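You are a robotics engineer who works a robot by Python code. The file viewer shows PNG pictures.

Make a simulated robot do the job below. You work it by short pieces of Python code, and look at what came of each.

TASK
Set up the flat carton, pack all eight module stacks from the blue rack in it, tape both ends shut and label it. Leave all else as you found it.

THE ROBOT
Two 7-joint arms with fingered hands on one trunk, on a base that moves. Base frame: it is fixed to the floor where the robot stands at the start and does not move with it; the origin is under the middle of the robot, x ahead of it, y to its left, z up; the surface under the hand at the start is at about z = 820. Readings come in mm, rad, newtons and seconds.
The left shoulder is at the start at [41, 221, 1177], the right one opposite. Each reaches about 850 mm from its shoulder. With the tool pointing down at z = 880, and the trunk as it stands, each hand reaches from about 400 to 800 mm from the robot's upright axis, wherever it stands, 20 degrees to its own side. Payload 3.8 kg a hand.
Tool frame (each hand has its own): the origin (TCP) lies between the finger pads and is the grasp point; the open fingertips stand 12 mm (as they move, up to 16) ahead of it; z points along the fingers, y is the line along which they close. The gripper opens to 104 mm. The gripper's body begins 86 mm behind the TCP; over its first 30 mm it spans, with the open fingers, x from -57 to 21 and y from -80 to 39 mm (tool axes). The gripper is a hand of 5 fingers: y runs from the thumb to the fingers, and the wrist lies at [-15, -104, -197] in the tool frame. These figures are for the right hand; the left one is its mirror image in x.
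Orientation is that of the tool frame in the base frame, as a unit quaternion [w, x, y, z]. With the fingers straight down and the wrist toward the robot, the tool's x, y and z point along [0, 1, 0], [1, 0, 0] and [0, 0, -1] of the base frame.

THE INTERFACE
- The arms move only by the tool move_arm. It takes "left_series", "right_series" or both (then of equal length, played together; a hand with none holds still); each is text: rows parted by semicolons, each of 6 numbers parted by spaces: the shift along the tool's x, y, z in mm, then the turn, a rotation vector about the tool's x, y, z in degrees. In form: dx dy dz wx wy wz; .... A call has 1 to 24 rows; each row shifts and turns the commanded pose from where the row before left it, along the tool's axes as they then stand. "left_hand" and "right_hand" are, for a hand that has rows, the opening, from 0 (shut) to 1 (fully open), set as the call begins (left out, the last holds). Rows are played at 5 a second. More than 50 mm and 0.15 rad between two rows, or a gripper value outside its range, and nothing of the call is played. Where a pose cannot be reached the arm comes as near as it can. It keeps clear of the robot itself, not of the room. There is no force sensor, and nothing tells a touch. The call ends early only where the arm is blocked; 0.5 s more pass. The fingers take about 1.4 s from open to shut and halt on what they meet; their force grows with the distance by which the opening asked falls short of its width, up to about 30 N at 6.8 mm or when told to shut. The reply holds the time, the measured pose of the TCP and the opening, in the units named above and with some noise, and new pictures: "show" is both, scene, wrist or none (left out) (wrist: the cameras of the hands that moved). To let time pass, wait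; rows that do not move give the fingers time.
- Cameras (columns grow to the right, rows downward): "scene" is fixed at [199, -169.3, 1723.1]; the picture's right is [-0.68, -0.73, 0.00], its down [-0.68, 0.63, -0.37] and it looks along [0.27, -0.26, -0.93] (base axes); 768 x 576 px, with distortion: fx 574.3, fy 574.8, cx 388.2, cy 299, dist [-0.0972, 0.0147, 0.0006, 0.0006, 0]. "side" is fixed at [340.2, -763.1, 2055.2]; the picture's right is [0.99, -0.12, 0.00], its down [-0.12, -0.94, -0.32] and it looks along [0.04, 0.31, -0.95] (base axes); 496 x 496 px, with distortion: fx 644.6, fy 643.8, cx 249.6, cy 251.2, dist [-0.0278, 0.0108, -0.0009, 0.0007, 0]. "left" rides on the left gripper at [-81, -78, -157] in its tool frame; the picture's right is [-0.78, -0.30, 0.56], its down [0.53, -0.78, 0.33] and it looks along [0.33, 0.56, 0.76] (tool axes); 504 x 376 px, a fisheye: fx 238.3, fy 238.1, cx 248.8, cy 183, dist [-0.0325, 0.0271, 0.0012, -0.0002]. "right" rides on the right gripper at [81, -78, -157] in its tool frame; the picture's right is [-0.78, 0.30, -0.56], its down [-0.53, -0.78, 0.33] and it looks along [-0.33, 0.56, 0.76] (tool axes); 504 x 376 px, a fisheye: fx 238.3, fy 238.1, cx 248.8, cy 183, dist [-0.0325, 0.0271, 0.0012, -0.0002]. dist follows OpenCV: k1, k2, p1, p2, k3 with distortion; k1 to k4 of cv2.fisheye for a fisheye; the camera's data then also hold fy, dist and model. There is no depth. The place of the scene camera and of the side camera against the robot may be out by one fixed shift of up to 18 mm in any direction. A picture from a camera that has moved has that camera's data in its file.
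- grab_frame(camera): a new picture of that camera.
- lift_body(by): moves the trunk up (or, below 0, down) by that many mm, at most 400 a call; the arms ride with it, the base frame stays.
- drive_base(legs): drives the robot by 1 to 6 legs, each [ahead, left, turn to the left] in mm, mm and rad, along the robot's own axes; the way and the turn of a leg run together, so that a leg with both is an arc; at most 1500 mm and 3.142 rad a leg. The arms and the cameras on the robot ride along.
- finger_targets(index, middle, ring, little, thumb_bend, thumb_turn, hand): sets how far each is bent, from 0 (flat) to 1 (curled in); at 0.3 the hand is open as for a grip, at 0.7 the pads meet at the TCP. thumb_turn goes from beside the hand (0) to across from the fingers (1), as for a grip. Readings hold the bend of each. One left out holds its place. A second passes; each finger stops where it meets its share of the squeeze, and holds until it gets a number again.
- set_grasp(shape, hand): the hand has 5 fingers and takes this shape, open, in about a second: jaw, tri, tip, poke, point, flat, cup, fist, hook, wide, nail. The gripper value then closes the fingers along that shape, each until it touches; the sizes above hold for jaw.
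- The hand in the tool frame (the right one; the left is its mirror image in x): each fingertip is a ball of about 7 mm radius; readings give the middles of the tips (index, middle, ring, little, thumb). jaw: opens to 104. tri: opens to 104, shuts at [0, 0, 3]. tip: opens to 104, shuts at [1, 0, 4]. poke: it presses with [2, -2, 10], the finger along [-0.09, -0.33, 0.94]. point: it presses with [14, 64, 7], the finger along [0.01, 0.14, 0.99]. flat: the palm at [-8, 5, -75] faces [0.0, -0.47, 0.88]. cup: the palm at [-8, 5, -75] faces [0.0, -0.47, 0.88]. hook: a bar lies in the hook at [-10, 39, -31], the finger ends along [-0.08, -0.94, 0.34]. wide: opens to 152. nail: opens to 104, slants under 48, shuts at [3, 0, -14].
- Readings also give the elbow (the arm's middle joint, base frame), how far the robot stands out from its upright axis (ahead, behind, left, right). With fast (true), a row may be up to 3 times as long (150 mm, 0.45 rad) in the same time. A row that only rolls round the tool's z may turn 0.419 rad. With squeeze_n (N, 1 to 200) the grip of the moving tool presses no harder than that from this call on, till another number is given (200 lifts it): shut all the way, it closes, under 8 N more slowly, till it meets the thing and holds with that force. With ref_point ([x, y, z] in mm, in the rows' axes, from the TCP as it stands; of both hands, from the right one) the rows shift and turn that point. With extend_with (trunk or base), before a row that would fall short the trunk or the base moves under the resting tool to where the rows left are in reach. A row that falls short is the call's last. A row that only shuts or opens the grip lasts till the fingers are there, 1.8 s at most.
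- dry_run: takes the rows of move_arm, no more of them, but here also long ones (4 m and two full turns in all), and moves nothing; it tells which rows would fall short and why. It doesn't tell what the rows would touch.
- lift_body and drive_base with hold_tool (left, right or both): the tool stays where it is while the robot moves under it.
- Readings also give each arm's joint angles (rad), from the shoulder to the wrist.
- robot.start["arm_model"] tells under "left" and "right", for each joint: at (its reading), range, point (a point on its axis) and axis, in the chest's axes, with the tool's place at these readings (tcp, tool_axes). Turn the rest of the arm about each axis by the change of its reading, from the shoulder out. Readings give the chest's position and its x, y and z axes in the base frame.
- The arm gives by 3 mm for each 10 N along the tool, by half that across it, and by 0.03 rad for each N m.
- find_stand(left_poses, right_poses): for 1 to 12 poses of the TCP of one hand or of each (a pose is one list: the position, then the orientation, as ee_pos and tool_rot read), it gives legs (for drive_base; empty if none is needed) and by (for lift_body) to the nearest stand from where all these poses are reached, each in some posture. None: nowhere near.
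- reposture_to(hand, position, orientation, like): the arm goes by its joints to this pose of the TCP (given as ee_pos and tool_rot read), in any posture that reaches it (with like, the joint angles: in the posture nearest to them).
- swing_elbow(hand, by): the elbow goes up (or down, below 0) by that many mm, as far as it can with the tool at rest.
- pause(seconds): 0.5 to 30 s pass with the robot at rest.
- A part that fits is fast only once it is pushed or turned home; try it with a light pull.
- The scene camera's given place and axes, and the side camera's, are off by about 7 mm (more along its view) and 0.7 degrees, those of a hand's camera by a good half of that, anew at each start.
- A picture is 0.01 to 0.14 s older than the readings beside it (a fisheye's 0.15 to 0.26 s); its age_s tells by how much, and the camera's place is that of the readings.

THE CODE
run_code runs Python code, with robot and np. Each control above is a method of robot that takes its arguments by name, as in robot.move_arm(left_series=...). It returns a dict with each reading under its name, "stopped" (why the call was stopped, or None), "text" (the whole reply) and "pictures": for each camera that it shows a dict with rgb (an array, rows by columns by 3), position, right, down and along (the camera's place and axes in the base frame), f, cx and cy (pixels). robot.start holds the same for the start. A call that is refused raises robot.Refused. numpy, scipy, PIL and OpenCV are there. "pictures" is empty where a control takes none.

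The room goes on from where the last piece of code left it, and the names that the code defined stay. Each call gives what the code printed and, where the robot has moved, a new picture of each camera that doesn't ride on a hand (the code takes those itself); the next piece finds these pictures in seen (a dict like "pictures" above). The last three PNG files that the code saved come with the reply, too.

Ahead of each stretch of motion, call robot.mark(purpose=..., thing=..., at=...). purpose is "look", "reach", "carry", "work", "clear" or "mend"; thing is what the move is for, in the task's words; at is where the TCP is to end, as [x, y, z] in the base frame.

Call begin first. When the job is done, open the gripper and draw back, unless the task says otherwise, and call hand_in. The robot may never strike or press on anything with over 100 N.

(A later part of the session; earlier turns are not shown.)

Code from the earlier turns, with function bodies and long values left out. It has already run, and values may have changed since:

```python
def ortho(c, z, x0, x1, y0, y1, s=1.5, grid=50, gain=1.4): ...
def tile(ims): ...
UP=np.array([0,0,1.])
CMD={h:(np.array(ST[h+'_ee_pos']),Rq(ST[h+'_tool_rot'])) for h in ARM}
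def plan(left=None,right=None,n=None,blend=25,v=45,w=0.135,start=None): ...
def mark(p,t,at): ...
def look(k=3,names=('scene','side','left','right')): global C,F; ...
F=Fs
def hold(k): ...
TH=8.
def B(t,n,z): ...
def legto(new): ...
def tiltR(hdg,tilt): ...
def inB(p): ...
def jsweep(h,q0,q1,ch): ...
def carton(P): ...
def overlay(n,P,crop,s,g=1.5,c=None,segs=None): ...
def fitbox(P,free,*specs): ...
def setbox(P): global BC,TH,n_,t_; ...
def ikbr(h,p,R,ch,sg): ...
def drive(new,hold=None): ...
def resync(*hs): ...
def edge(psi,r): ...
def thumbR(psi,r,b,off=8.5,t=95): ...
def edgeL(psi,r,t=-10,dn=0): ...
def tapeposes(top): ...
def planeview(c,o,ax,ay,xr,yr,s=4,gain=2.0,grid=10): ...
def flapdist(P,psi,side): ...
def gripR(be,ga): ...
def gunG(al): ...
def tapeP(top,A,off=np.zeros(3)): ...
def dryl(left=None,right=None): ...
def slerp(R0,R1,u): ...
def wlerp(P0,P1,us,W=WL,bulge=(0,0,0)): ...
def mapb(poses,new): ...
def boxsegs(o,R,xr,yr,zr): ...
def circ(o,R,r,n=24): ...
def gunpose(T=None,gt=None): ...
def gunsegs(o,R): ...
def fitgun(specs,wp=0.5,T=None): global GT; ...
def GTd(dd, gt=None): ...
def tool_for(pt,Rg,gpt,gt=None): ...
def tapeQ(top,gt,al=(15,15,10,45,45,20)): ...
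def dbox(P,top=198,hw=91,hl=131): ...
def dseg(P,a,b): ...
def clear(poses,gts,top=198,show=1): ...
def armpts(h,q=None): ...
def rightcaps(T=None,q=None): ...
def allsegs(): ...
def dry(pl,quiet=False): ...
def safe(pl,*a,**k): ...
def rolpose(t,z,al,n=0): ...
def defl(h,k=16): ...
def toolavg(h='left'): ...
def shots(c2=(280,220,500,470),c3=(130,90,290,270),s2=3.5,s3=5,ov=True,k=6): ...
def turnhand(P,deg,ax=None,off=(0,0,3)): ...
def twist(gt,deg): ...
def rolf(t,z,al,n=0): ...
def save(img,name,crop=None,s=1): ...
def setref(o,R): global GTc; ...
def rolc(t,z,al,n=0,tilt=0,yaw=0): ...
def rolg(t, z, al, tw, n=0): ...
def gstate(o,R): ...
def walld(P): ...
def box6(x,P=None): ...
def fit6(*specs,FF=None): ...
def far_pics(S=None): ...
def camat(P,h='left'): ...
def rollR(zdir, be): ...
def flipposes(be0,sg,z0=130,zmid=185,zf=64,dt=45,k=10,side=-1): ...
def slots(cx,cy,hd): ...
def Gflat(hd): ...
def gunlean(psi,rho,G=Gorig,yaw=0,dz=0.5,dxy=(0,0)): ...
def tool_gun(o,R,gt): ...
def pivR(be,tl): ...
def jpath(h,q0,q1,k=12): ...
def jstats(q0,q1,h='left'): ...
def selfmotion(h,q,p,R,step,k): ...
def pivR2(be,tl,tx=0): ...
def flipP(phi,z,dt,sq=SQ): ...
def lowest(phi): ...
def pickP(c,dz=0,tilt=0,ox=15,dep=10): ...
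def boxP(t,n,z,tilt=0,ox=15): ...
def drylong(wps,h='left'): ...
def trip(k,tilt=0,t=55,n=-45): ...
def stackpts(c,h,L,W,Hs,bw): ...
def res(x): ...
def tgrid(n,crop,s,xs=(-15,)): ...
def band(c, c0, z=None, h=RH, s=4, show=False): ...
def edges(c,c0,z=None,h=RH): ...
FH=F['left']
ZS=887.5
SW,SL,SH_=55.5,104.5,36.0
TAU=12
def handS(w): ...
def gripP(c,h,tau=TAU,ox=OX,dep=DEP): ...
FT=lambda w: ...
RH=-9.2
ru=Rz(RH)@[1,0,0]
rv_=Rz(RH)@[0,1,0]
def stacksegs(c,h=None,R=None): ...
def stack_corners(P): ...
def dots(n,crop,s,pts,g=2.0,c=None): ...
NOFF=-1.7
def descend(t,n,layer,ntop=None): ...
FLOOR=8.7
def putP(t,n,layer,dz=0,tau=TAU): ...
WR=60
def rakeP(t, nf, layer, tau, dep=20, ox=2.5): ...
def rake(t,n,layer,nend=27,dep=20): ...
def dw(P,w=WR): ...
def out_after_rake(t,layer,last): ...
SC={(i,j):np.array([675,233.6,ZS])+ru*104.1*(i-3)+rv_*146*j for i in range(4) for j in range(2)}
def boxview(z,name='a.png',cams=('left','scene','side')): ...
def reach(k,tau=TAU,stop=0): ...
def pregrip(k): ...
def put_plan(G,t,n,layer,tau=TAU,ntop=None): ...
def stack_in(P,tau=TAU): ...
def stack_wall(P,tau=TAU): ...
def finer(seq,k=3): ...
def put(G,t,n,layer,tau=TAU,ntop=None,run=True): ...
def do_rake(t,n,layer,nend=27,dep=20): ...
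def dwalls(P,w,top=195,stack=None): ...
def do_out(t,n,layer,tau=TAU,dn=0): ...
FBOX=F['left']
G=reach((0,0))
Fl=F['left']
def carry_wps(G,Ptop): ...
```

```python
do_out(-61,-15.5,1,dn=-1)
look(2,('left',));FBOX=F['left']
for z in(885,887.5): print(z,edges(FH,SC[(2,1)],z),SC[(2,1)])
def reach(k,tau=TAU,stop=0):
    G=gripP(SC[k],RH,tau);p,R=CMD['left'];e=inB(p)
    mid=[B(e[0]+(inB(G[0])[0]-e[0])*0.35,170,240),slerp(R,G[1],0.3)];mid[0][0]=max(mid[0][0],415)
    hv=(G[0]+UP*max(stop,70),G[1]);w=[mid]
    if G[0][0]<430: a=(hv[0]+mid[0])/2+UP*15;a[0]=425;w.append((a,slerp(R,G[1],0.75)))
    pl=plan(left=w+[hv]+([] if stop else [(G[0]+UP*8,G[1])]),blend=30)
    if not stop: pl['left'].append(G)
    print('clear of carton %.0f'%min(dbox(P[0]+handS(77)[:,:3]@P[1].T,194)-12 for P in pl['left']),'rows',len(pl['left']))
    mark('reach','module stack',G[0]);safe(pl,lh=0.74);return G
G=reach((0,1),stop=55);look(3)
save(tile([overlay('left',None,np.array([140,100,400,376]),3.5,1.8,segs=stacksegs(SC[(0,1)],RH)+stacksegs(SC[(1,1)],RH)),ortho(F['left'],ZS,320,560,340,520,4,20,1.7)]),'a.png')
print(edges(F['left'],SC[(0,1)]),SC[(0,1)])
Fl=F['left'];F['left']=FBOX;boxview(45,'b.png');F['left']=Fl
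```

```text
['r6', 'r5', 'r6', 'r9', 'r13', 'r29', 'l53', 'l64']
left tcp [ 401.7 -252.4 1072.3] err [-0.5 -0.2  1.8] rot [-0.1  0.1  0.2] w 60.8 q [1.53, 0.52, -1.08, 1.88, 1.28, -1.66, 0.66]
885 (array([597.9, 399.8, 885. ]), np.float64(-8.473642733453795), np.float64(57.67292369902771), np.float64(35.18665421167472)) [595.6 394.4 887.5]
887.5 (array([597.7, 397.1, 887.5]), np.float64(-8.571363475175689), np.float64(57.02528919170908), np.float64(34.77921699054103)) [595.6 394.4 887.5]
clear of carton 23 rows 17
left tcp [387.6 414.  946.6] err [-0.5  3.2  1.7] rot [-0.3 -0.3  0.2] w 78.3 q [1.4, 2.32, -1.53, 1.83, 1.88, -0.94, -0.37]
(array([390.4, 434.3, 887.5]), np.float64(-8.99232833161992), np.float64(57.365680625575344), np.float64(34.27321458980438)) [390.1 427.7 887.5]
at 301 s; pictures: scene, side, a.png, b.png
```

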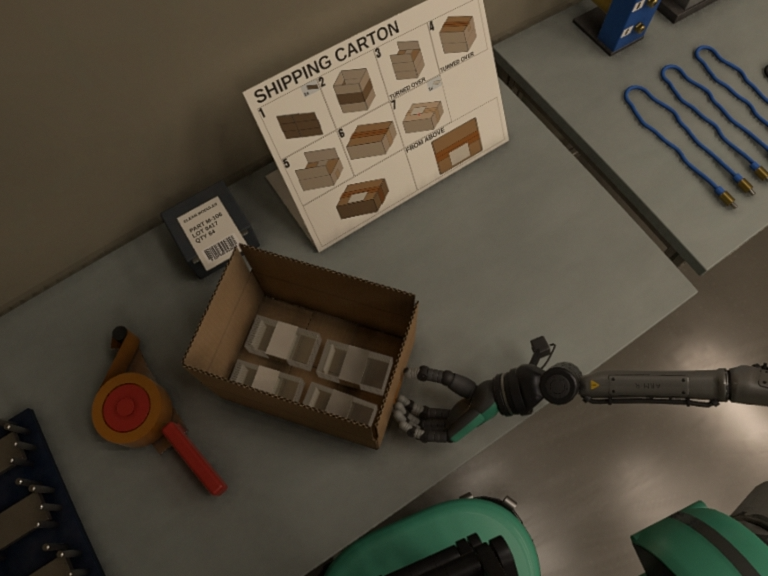

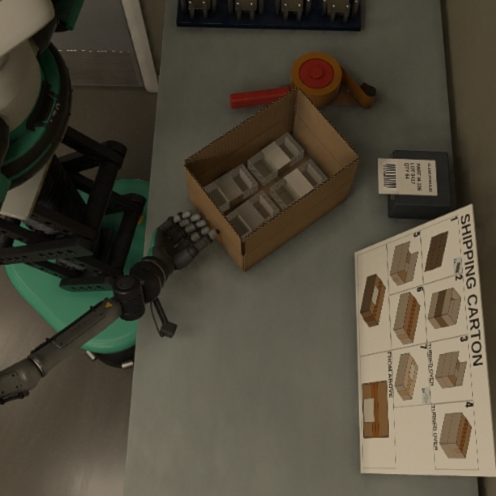

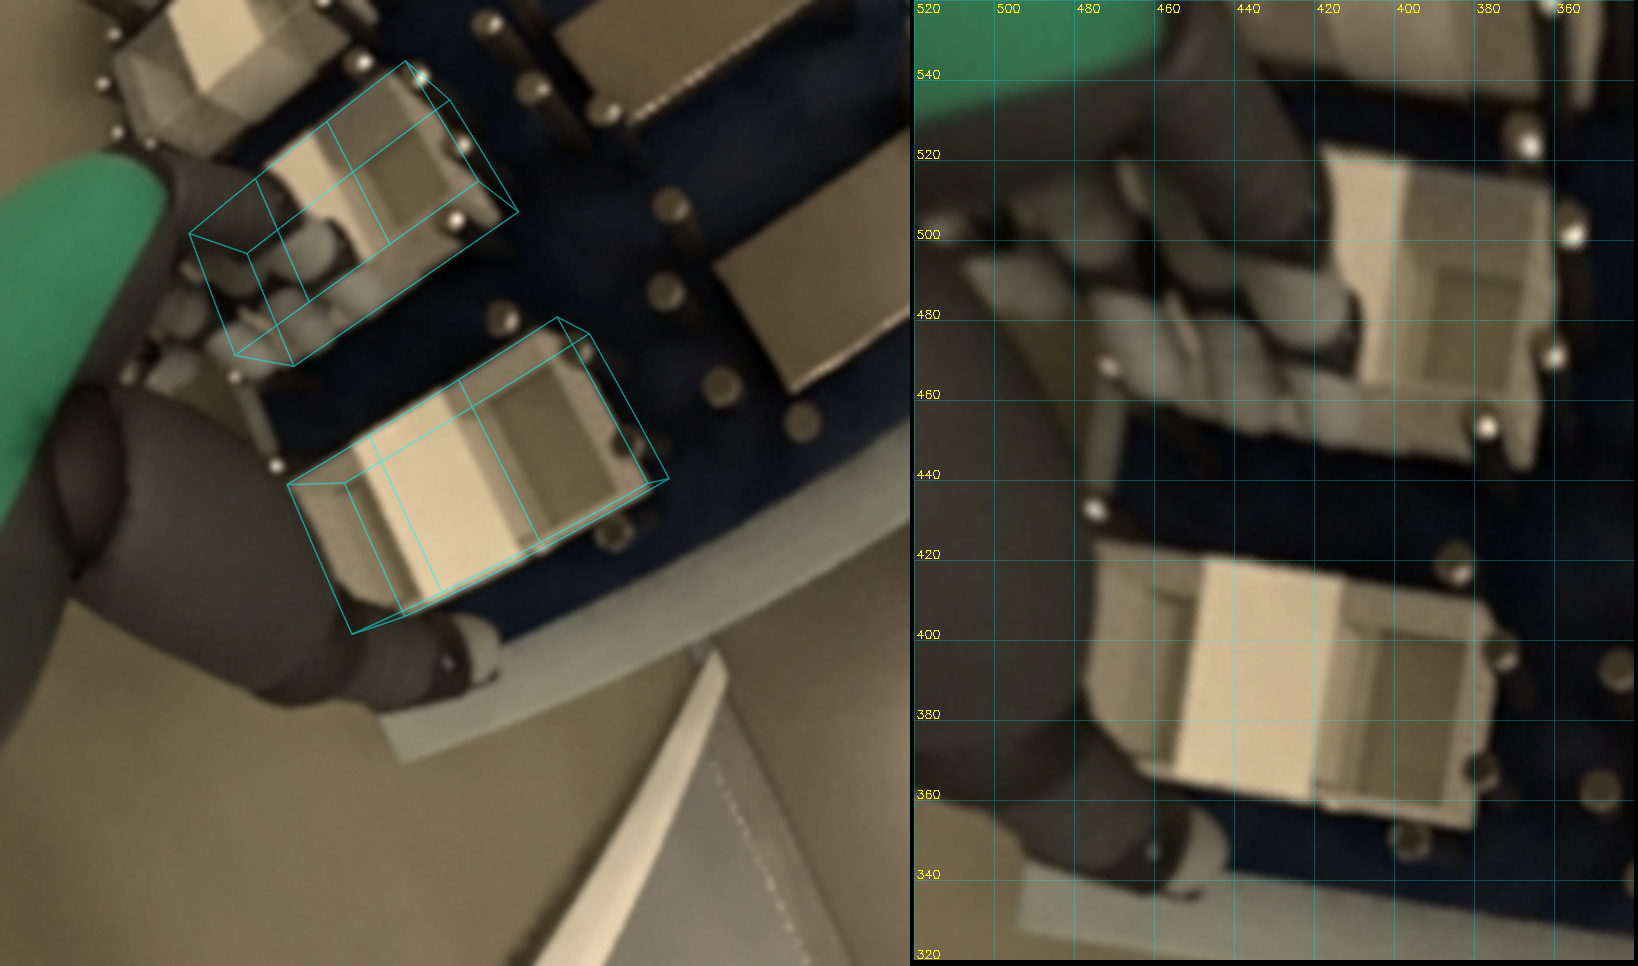

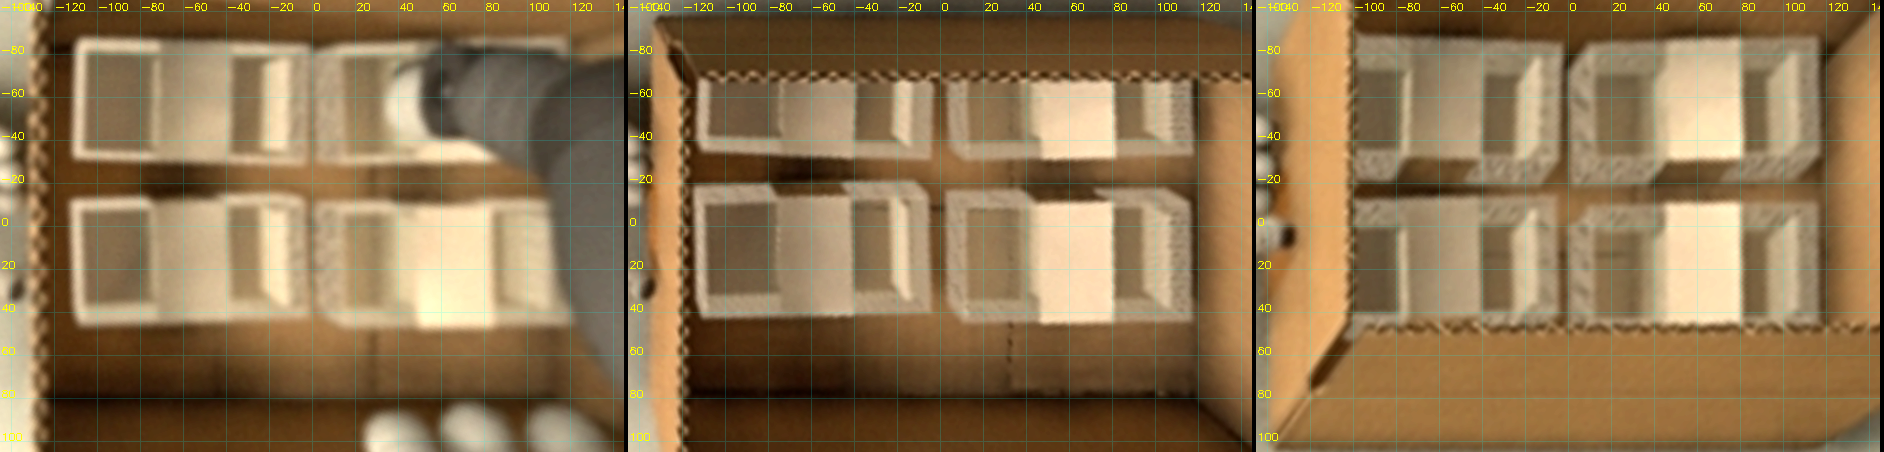

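```python
for i in range(4): SC[(i,1)]=SC[(i,0)]+rv_*151-ru*1.2
G=gripP(SC[(0,1)],RH)
mark('reach','module stack',G[0]);safe(plan(left=[(G[0]+UP*30,G[1]),G],v=30));pregrip((0,1))
put(G,62,21,2,ntop=10,run=False);
```

```text
left tcp [386.2 416.4 875.5] err [-1.5  0.5  0.6] rot [-0.2 -0.2  0.1] w 78.3 q [1.42, 2.25, -1.74, 1.78, 1.85, -0.76, -0.41]
left give mm(t,n,z) [-1.2  0.2 -1.2] deg about(t,n,z) [-0.2 -0.2 -0.1]
rows 24 stack to walls 14 hand to walls 11
at 302 s; pictures: scene, side, a.png
```

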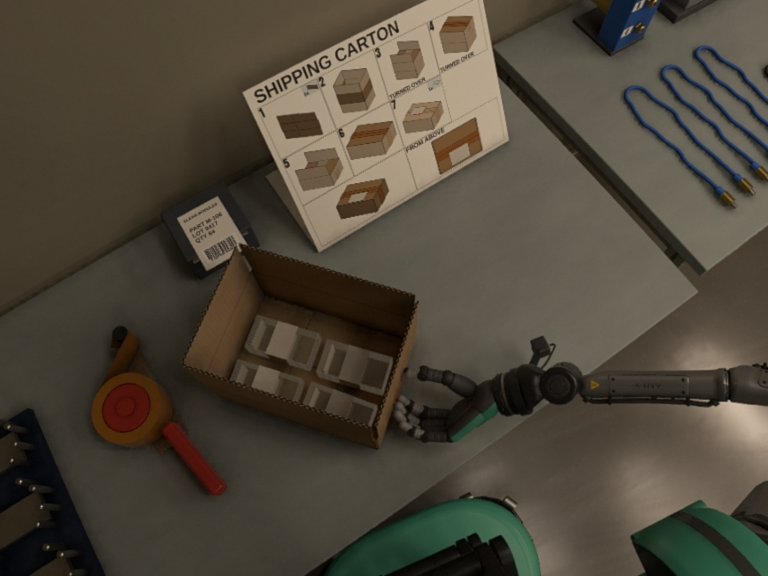

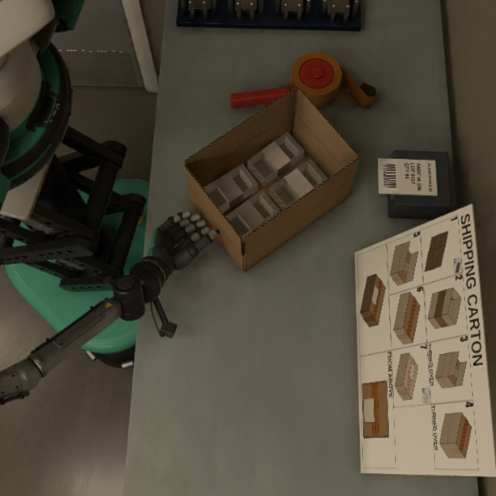

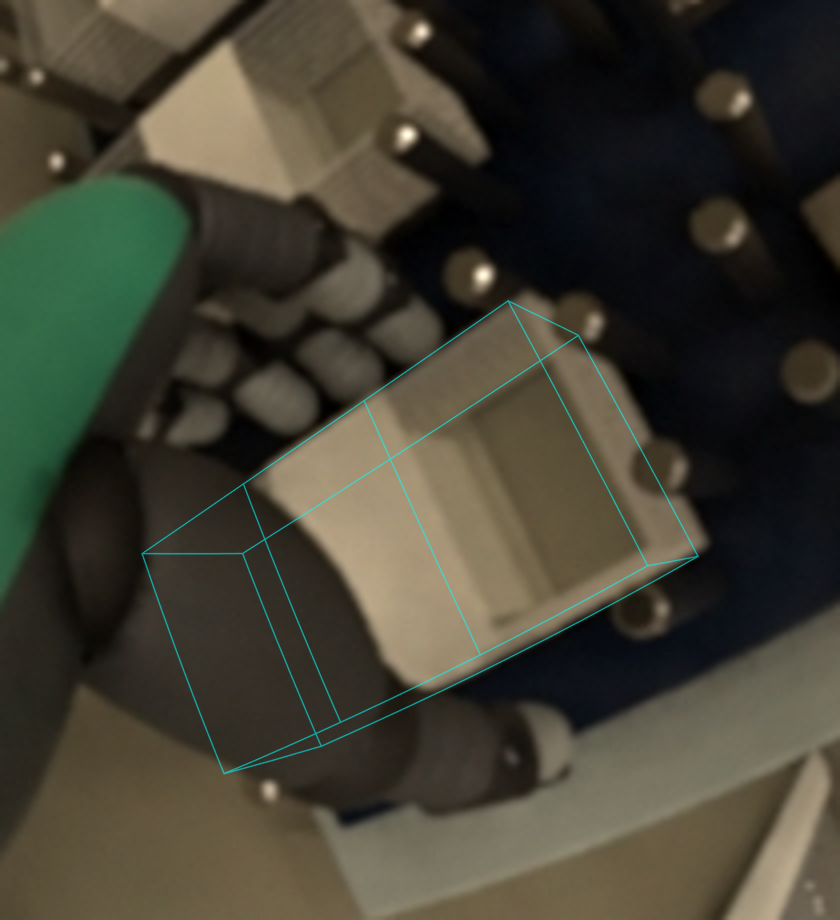

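```python
for i in range(4): SC[(i,1)]=SC[(i,0)]+rv_*149-ru*1.0
put(G,65.5,22,2,ntop=10)
```

```text
rows 24 stack to walls 11 hand to walls 10
left tcp [ 485.7 -198.6  893. ] err [ 0.3 -1.5  5.2] rot [-0.6  0.1  0.3] w 48.2 q [1.24, 0.73, -1.22, 1.76, 1.15, -1.23, 0.26]
left give mm(t,n,z) [-1.3 -2.2  3.2] deg about(t,n,z) [-0.6  0.1  0.2]
[[-6.0, 31.7, 3.5], [10.8, 31.8, 3.7], [28.4, 31.4, -0.1], [43.1, 29.2, -11.5], [1.1, -33.1, 3.3]]
stack top at [64.2 18.3 83.1]
at 308 s; pictures: scene, side, b.png
```

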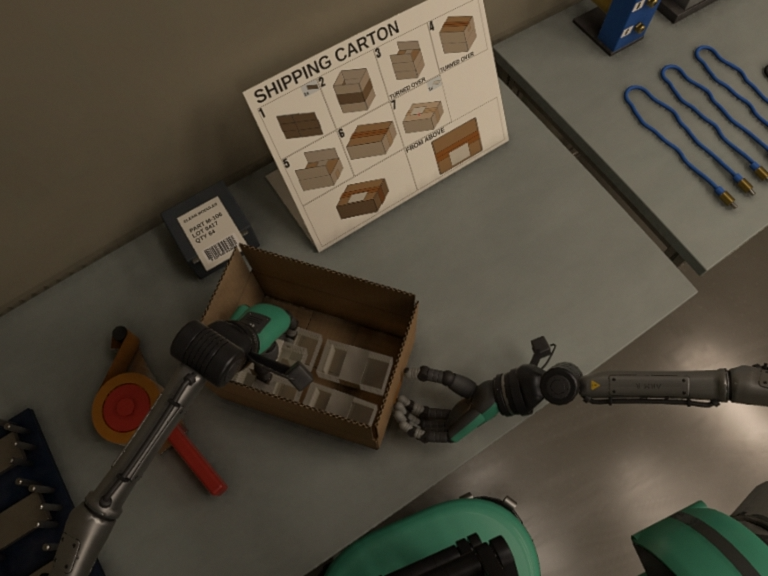

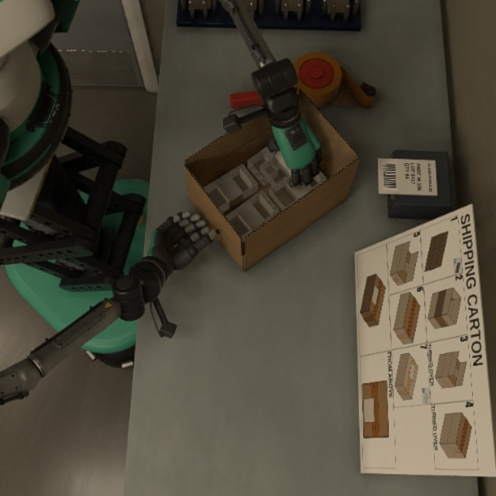

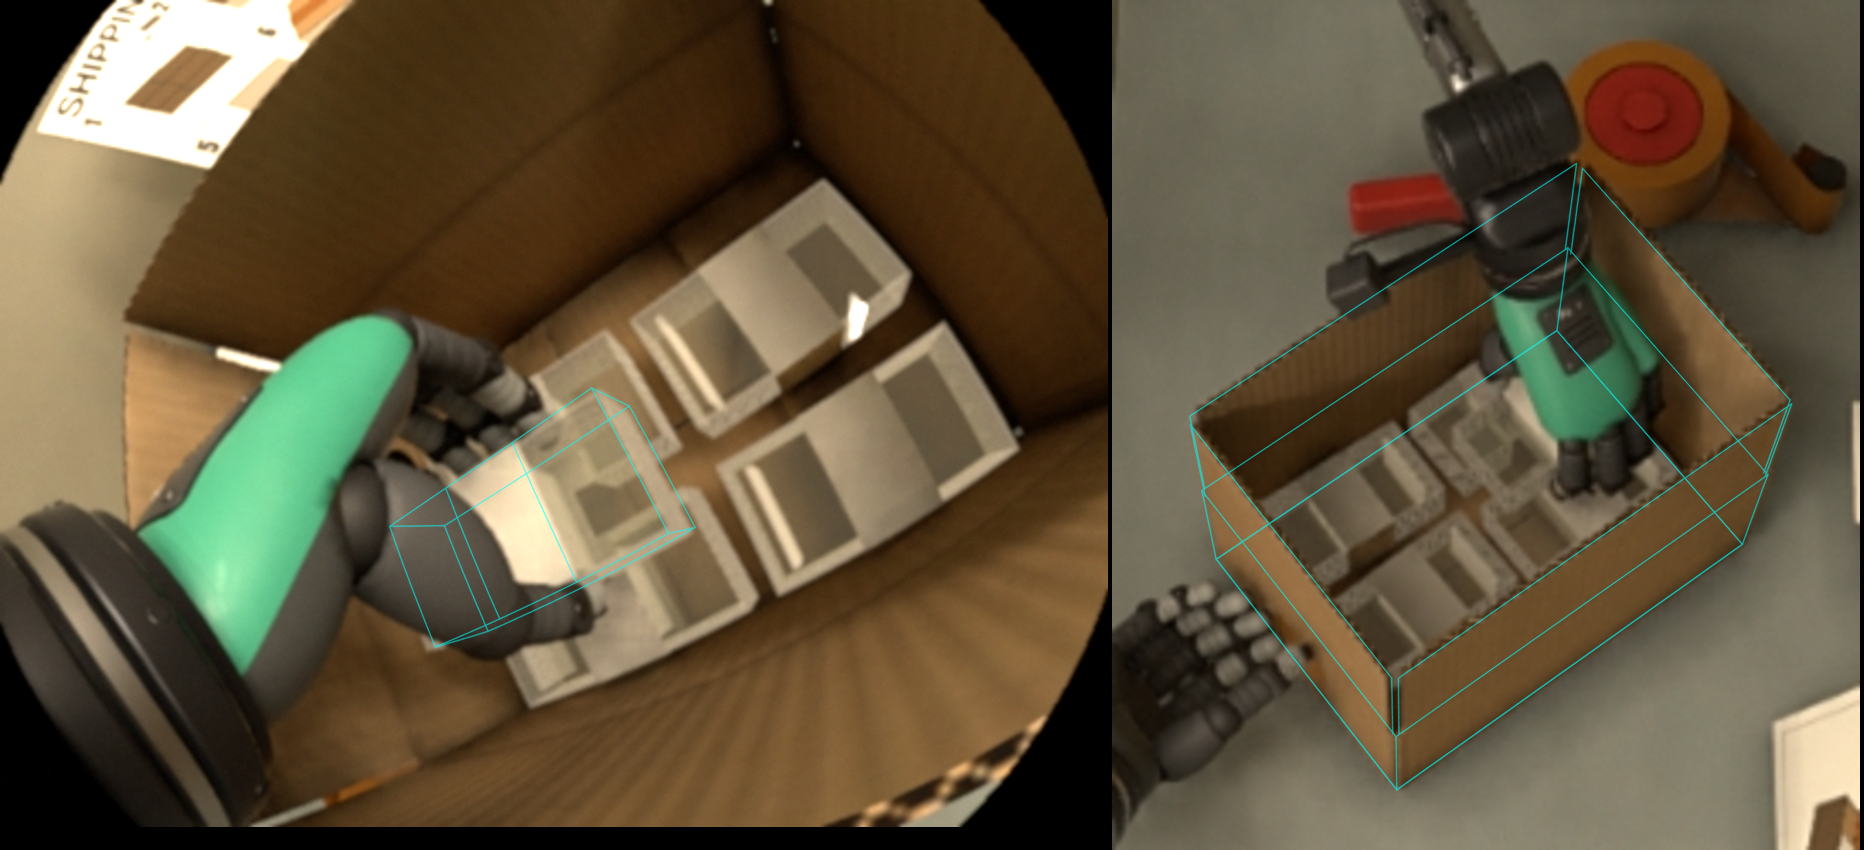

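```python
do_rake(65,20.5,2,dep=19)
look(2,('left',));FBOX=F['left']
G=reach((1,1));pregrip((1,1));Fl=F['left'];look(3,('scene','side'));F['left']=FBOX;boxview(82,'b.png');F['left']=Fl
```

```text
['l10', 'f18', 'f10', 'f10', 'f10', 'l9', 'l5', 'l5', 'f10', 'f10', 'f15', 'f19', 'f40', 'f52']
left tcp [ 511.5 -187.2 1084.8] err [0.7 1.  2.3] rot [-0.3  0.1  0.1] w 60.8 q [1.6, 0.6, -1.09, 1.55, 1.37, -1.69, 0.35]
clear of carton 27 rows 17
left tcp [489.5 396.9 876. ] err [-0.8 -0.3  1.1] rot [-0.1 -0.   0.1] w 77.3 q [1.22, 1.92, -1.54, 1.54, 1.89, -0.75, -0.3]
left give mm(t,n,z) [ 0.1 -0.4 -2.3] deg about(t,n,z) [-0.  -0.1  0.1]
at 316 s; pictures: scene, side, a.png, b.png
```

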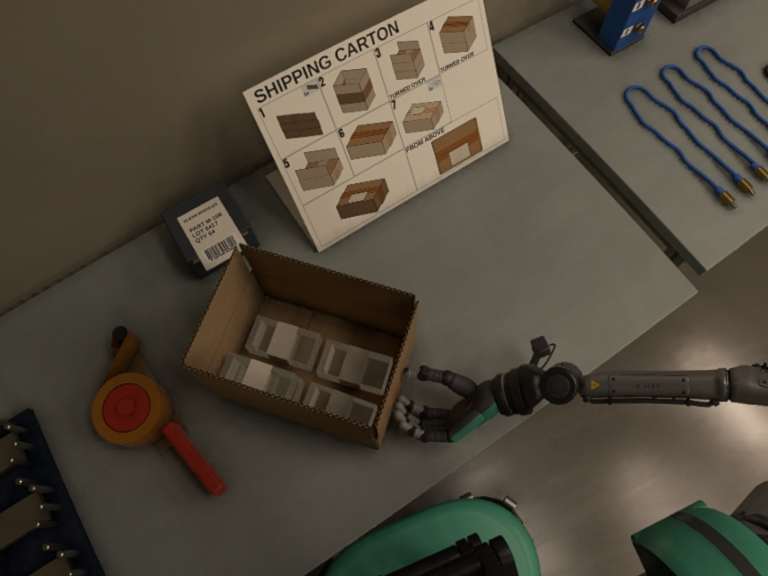

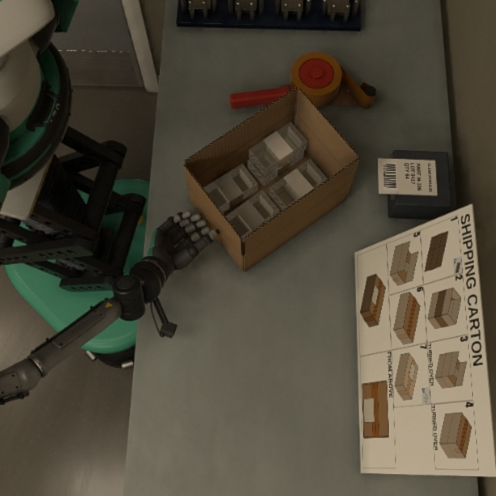

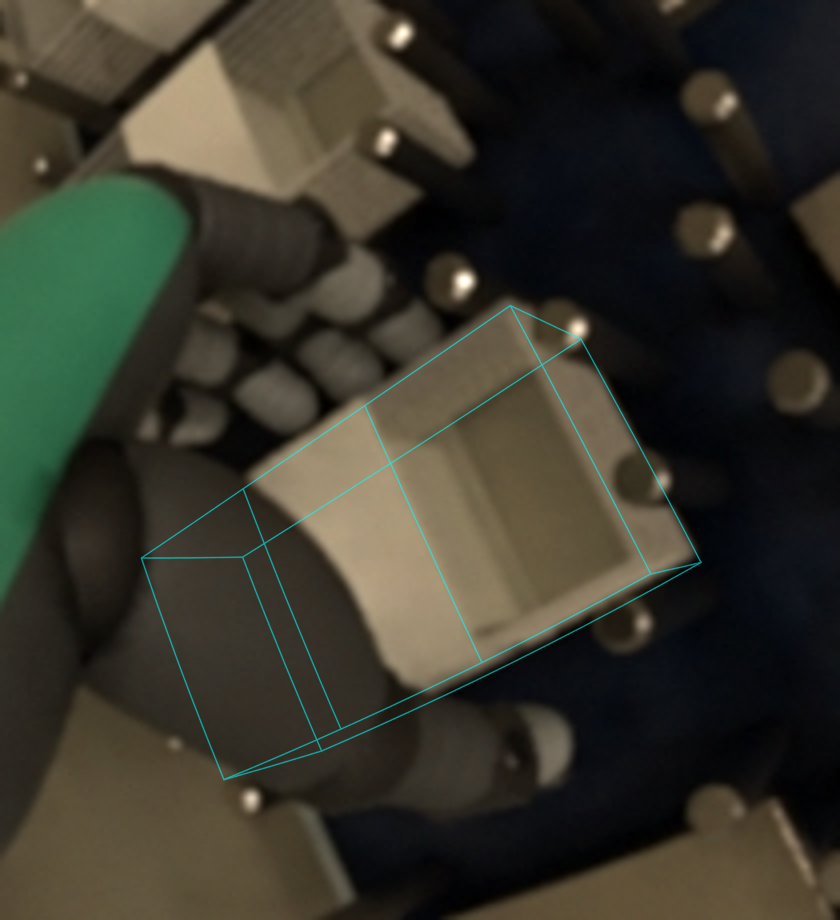

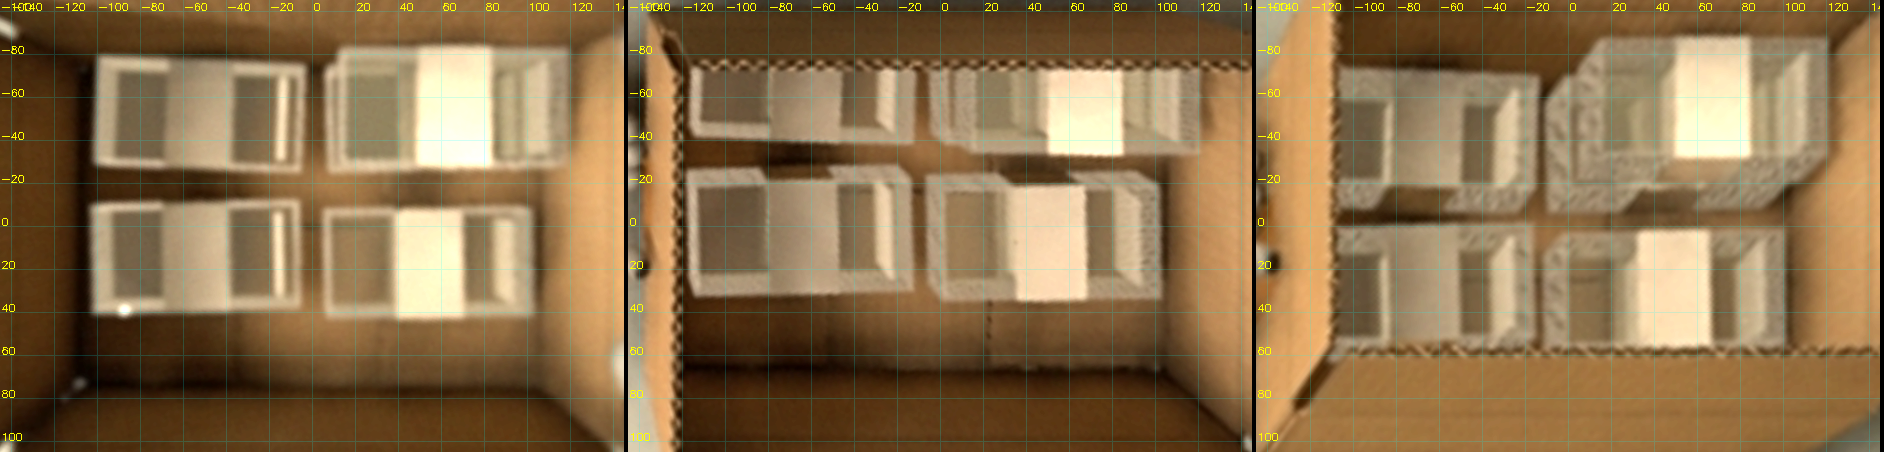

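```python
def putP(t,n,layer,dz=0,tau=TAU): return gripP(B(t,n+NOFF,FLOOR+SH_*layer+dz+1.3*(layer-1)),TH-90,tau)
put(G,-61,23,2,ntop=10)
```

```text
rows 25 stack to walls 18 hand to walls 9
left tcp [ 375.8 -258.3  892.1] err [ 1.3 -0.4  3. ] rot [-0.4  0.1  0.1] w 47.8 q [1.25, 0.58, -1.34, 1.97, 0.99, -1.33, 0.63]
left give mm(t,n,z) [ 0.1 -2.6  0.7] deg about(t,n,z) [-0.4  0.1  0.1]
[[-6.7, 31.2, 4.2], [10.7, 31.2, 3.7], [28.8, 30.4, 0.3], [42.2, 28.8, -11.8], [0.3, -33.6, 2.5]]
stack top at [-60.9  18.8  81.9]
at 323 s; pictures: scene, side, b.png
```

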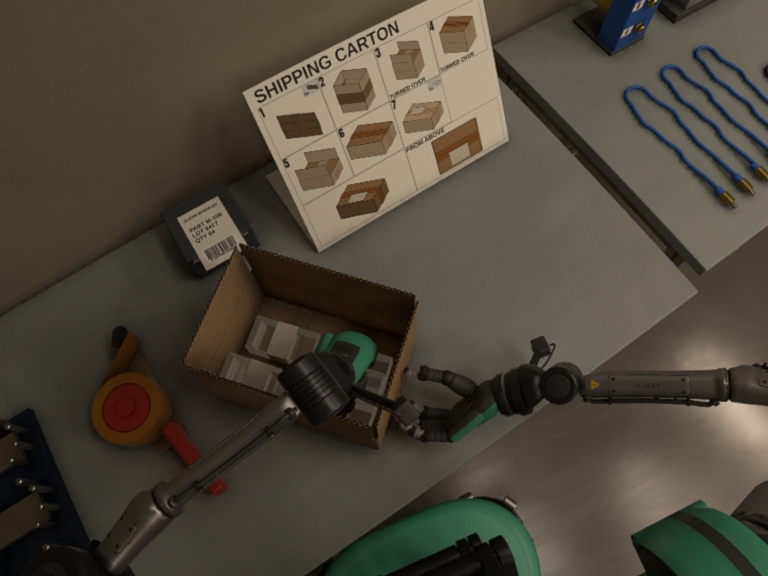

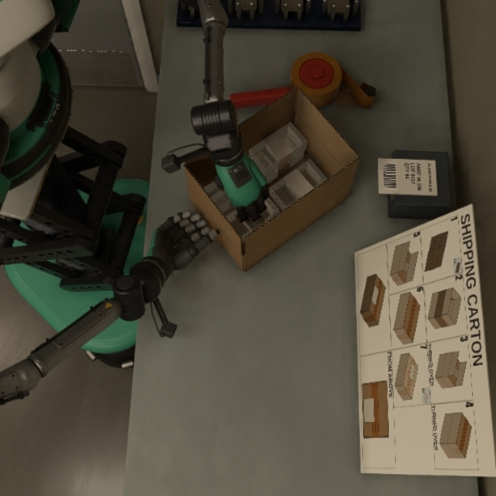

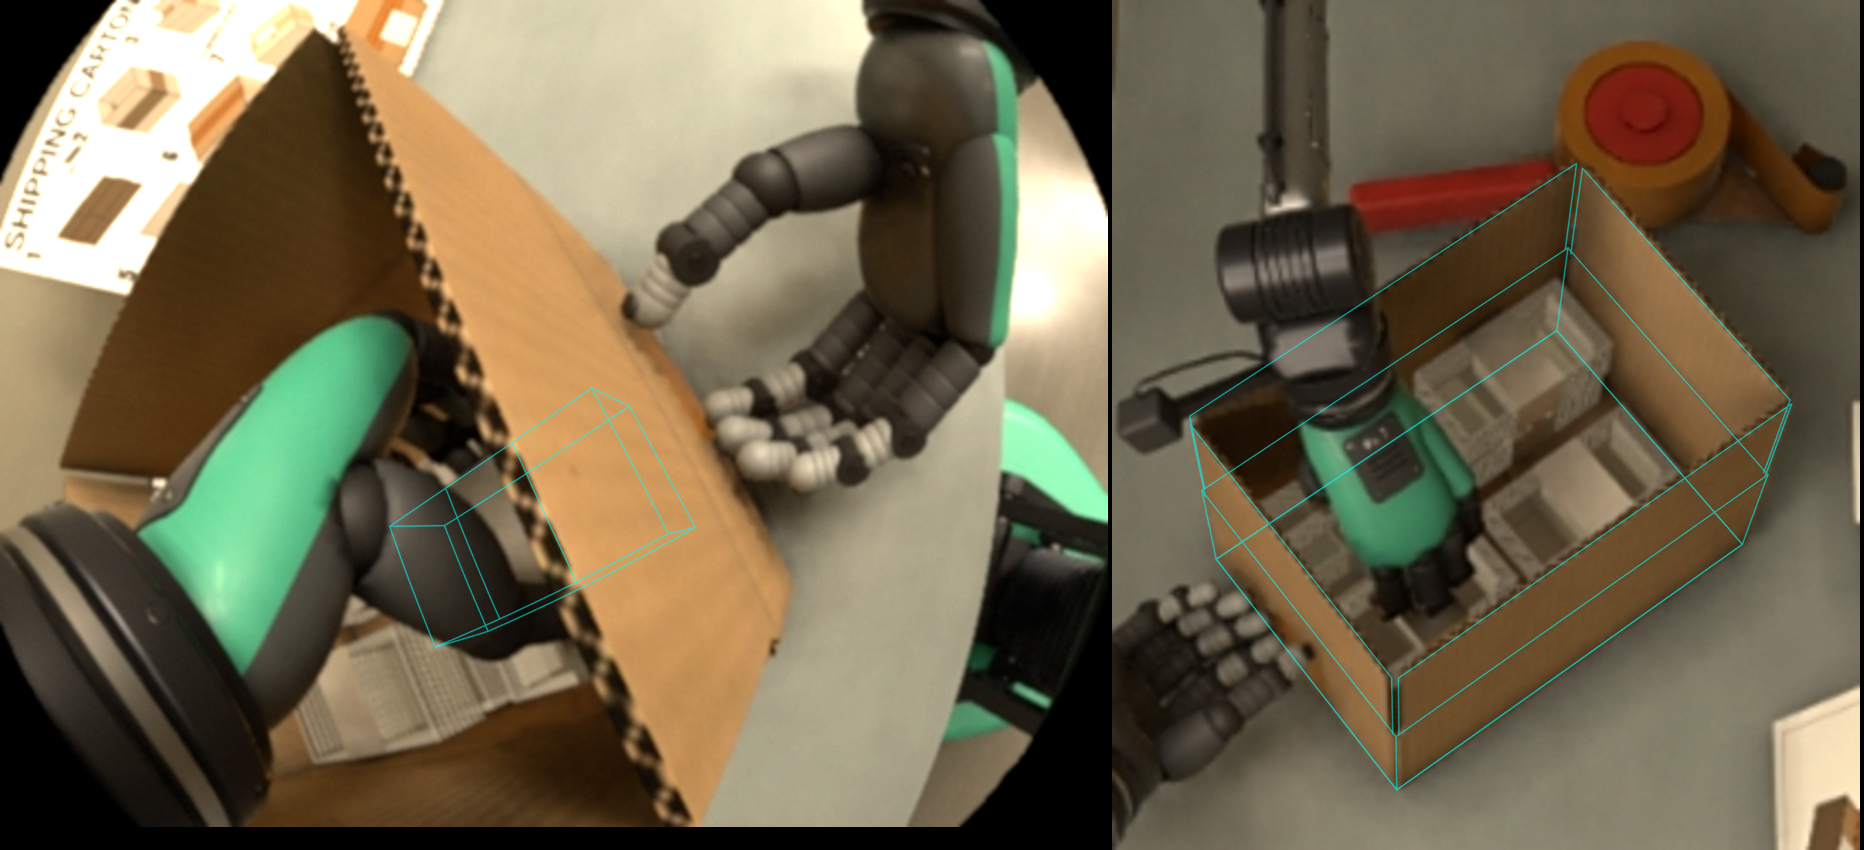

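```python
do_rake(-61,21,2,dep=19)
look(2,('left',));FBOX=F['left']
G=reach((2,1));pregrip((2,1));Fl=F['left'];look(3,('scene','side'));F['left']=FBOX;boxview(82,'b.png');F['left']=Fl
for ta in (0,4,8,12): g=gripP(SC[(3,1)],RH,ta);print(ta,drylong([(G[0]+UP*70,G[1]),(g[0]+UP*70,g[1]),g]))
```

```text
['l9', 'l28', 'l29', 'l25', 'l17', 'l9', 'l5', 'l5', 'l14', 'l24', 'l29', 'l45', 'l66', 'l77']
left tcp [ 401.6 -251.4 1083. ] err [ 0.8 -1.8  0.5] rot [-0.4 -0.2 -0. ] w 60.2 q [1.66, 0.48, -1.18, 1.78, 1.4, -1.7, 0.71]
clear of carton 24 rows 19
left tcp [593.6 380.  876.2] err [ 0.5 -0.6  1.3] rot [-0.2 -0.1 -0.1] w 77.9 q [1.07, 1.57, -1.24, 1.15, 1.82, -0.9, -0.31]
left give mm(t,n,z) [-1.6 -3.  -0.3] deg about(t,n,z) [-0.2 -0.  -0.2]
0 every row is in reach
4 every row is in reach
8 every row is in reach
12 left hand would fall short: row 2, 3 (row 2: the arm is stretched; short by 5.0 mm and 0.0 rad; the last pose is in reach with the trunk moved by -50.0 mm; with extend_with the robot looks for a place from which the rows are in reach)
at 332 s; pictures: scene, side, a.png, b.png
```

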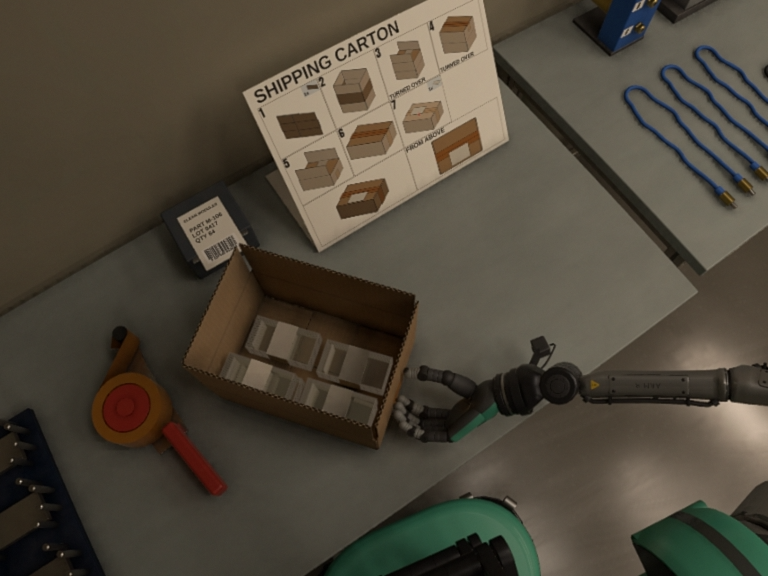

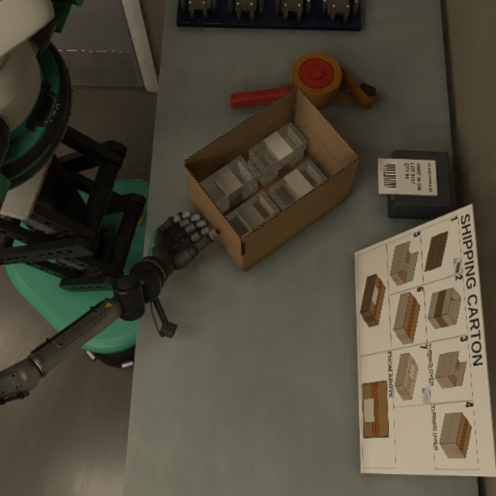

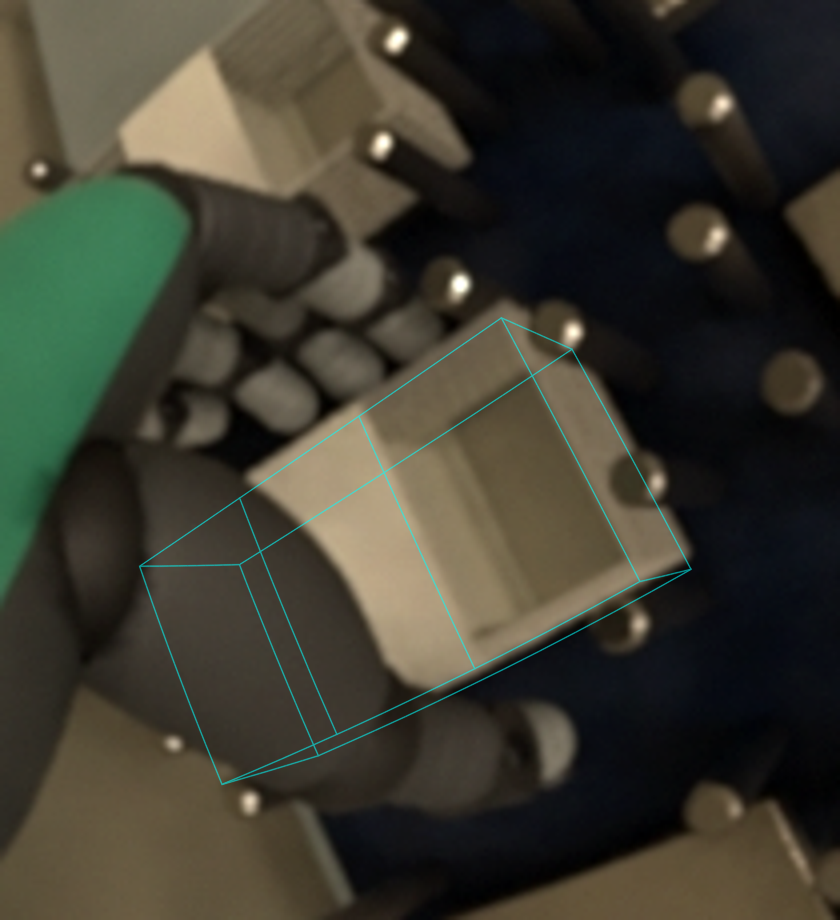

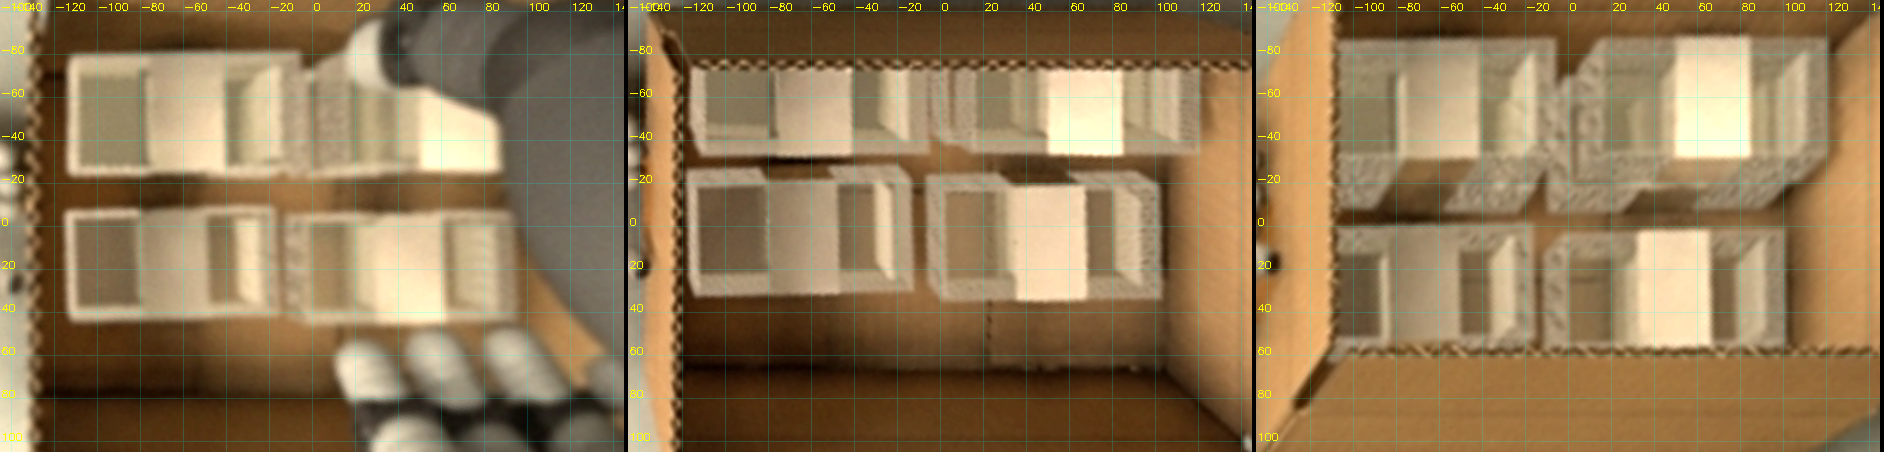

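```python
put(G,-61,-14.5,2,ntop=-8)
print(dwalls(putP(63,-16,2,0,6),60))
```

```text
rows 26 stack to walls 18 hand to walls 10
left tcp [ 394.5 -291.9  891.8] err [ 1.8 -1.3  2.7] rot [-0.5 -0.  -0.1] w 48.5 q [1.27, 0.48, -1.33, 1.81, 0.99, -1.31, 0.58]
left give mm(t,n,z) [ 1.4 -2.3  2. ] deg about(t,n,z) [-0.5  0.2 -0.1]
[[-6.1, 30.8, 4.2], [11.7, 32.1, 4.4], [28.0, 31.2, 0.3], [41.8, 28.6, -12.1], [0.9, -33.8, 2.8]]
stack top at [-59.6 -18.4  83.1]
{'far': (np.float64(26.3), [48, 32, -72]), 'near': (np.float64(84.8), [-85, -85, -166]), 'left': (np.float64(25.0), [15, -97, -134]), 'right': (np.float64(9.8), [44, 51, -43])}
at 339 s; pictures: scene, side, b.png
```

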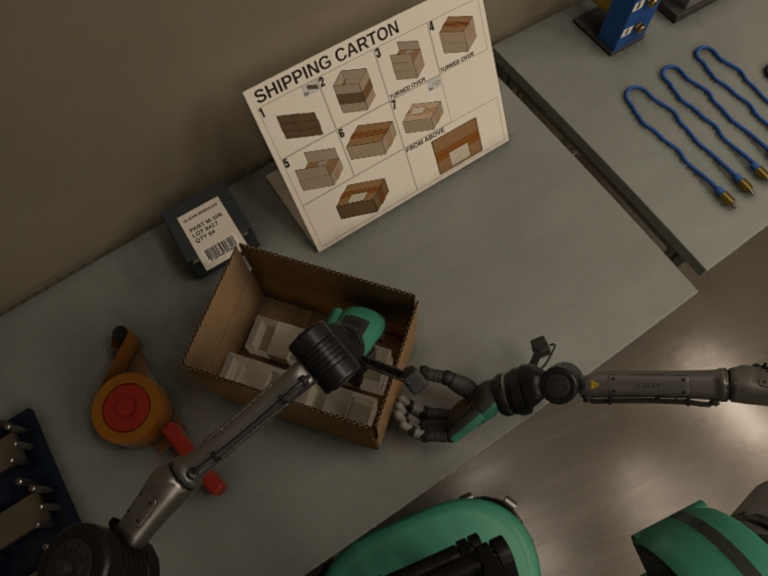

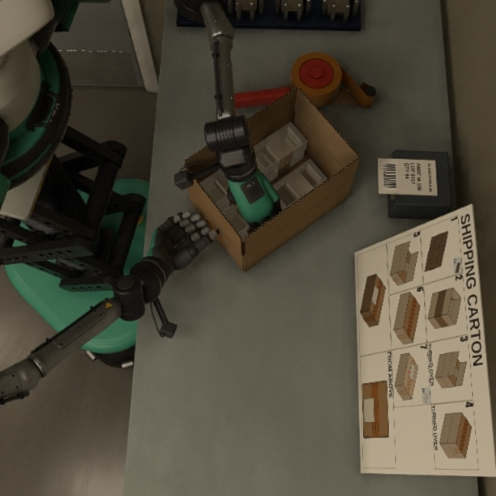

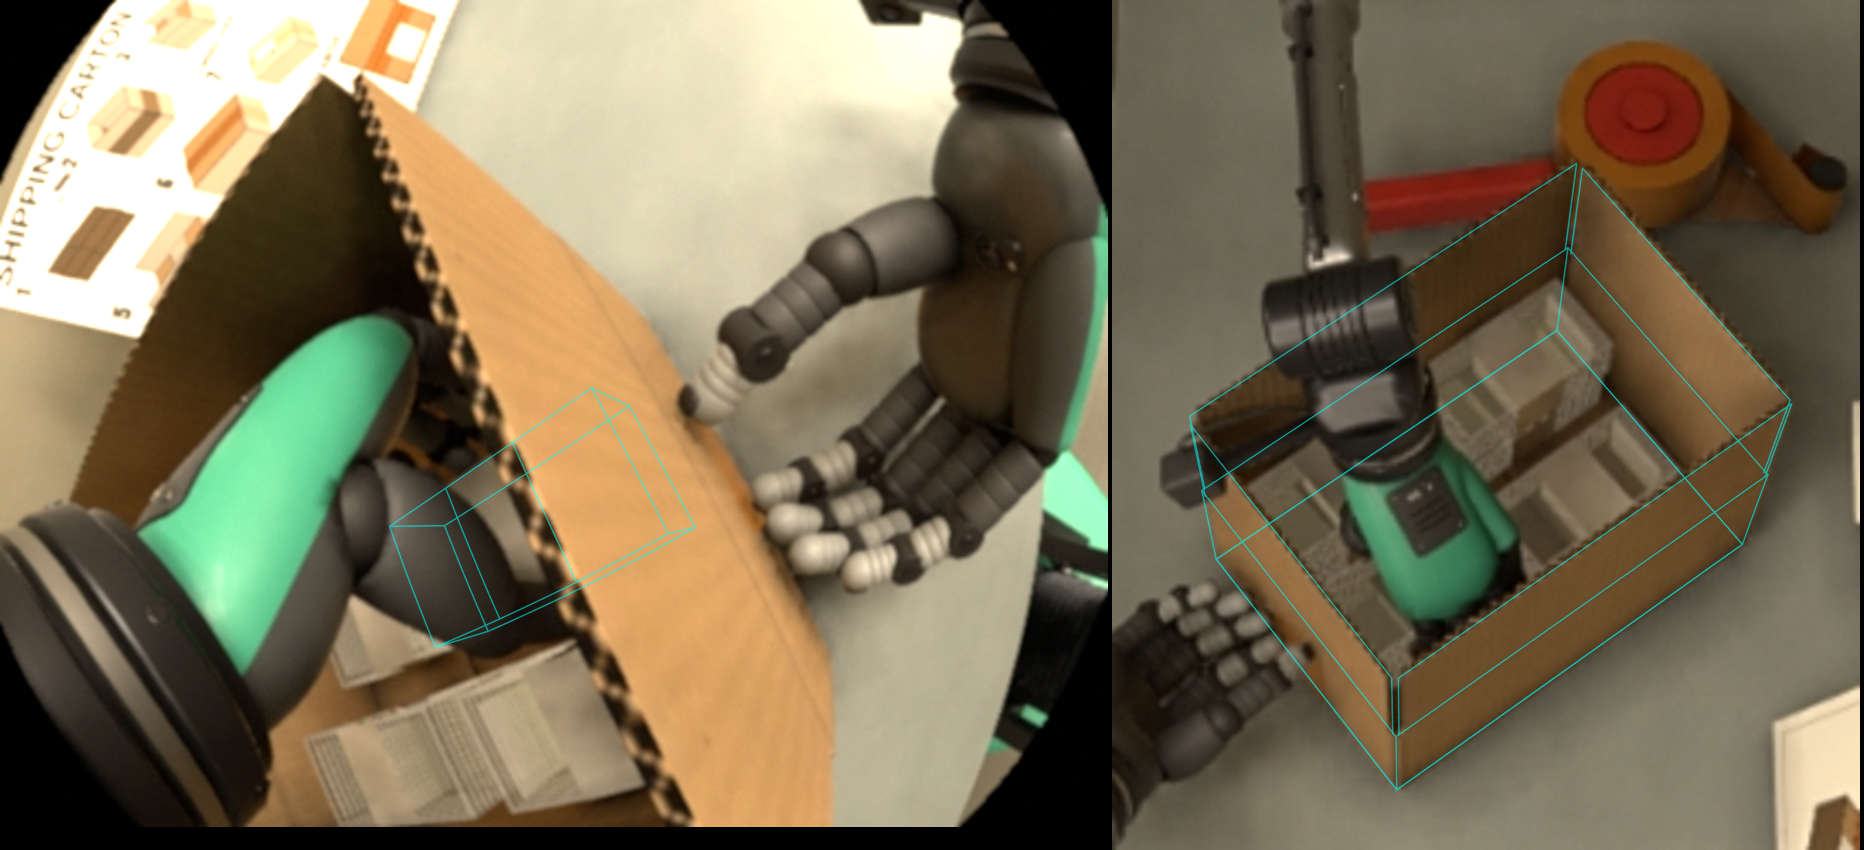

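```python
do_out(-61,-14.5,2,dn=-1)
look(2,('left',));FBOX=F['left']
G=reach((3,1),tau=6);pregrip((3,1));Fl=F['left'];look(3,('scene','side'));F['left']=FBOX;boxview(82,'b.png');F['left']=Fl
```

```text
['r7', 'r6', 'r8', 'r13', 'r28', 'l53', 'l64']
left tcp [ 404.1 -251.7 1074.9] err [1.9 0.5 4.4] rot [-0.1  0.1 -0.2] w 60.4 q [1.56, 0.53, -1.11, 1.88, 1.31, -1.64, 0.66]
clear of carton 24 rows 19
left tcp [695.  363.2 875.1] err [-0.5 -0.8  0.1] rot [-0.3  0.   0.3] w 77.6 q [1.18, 1.13, -0.95, 0.55, 1.59, -1.0, -0.52]
left give mm(t,n,z) [-2.8 -1.2  0. ] deg about(t,n,z) [-0.2  0.1  0.1]
at 346 s; pictures: scene, side, a.png, b.png
```

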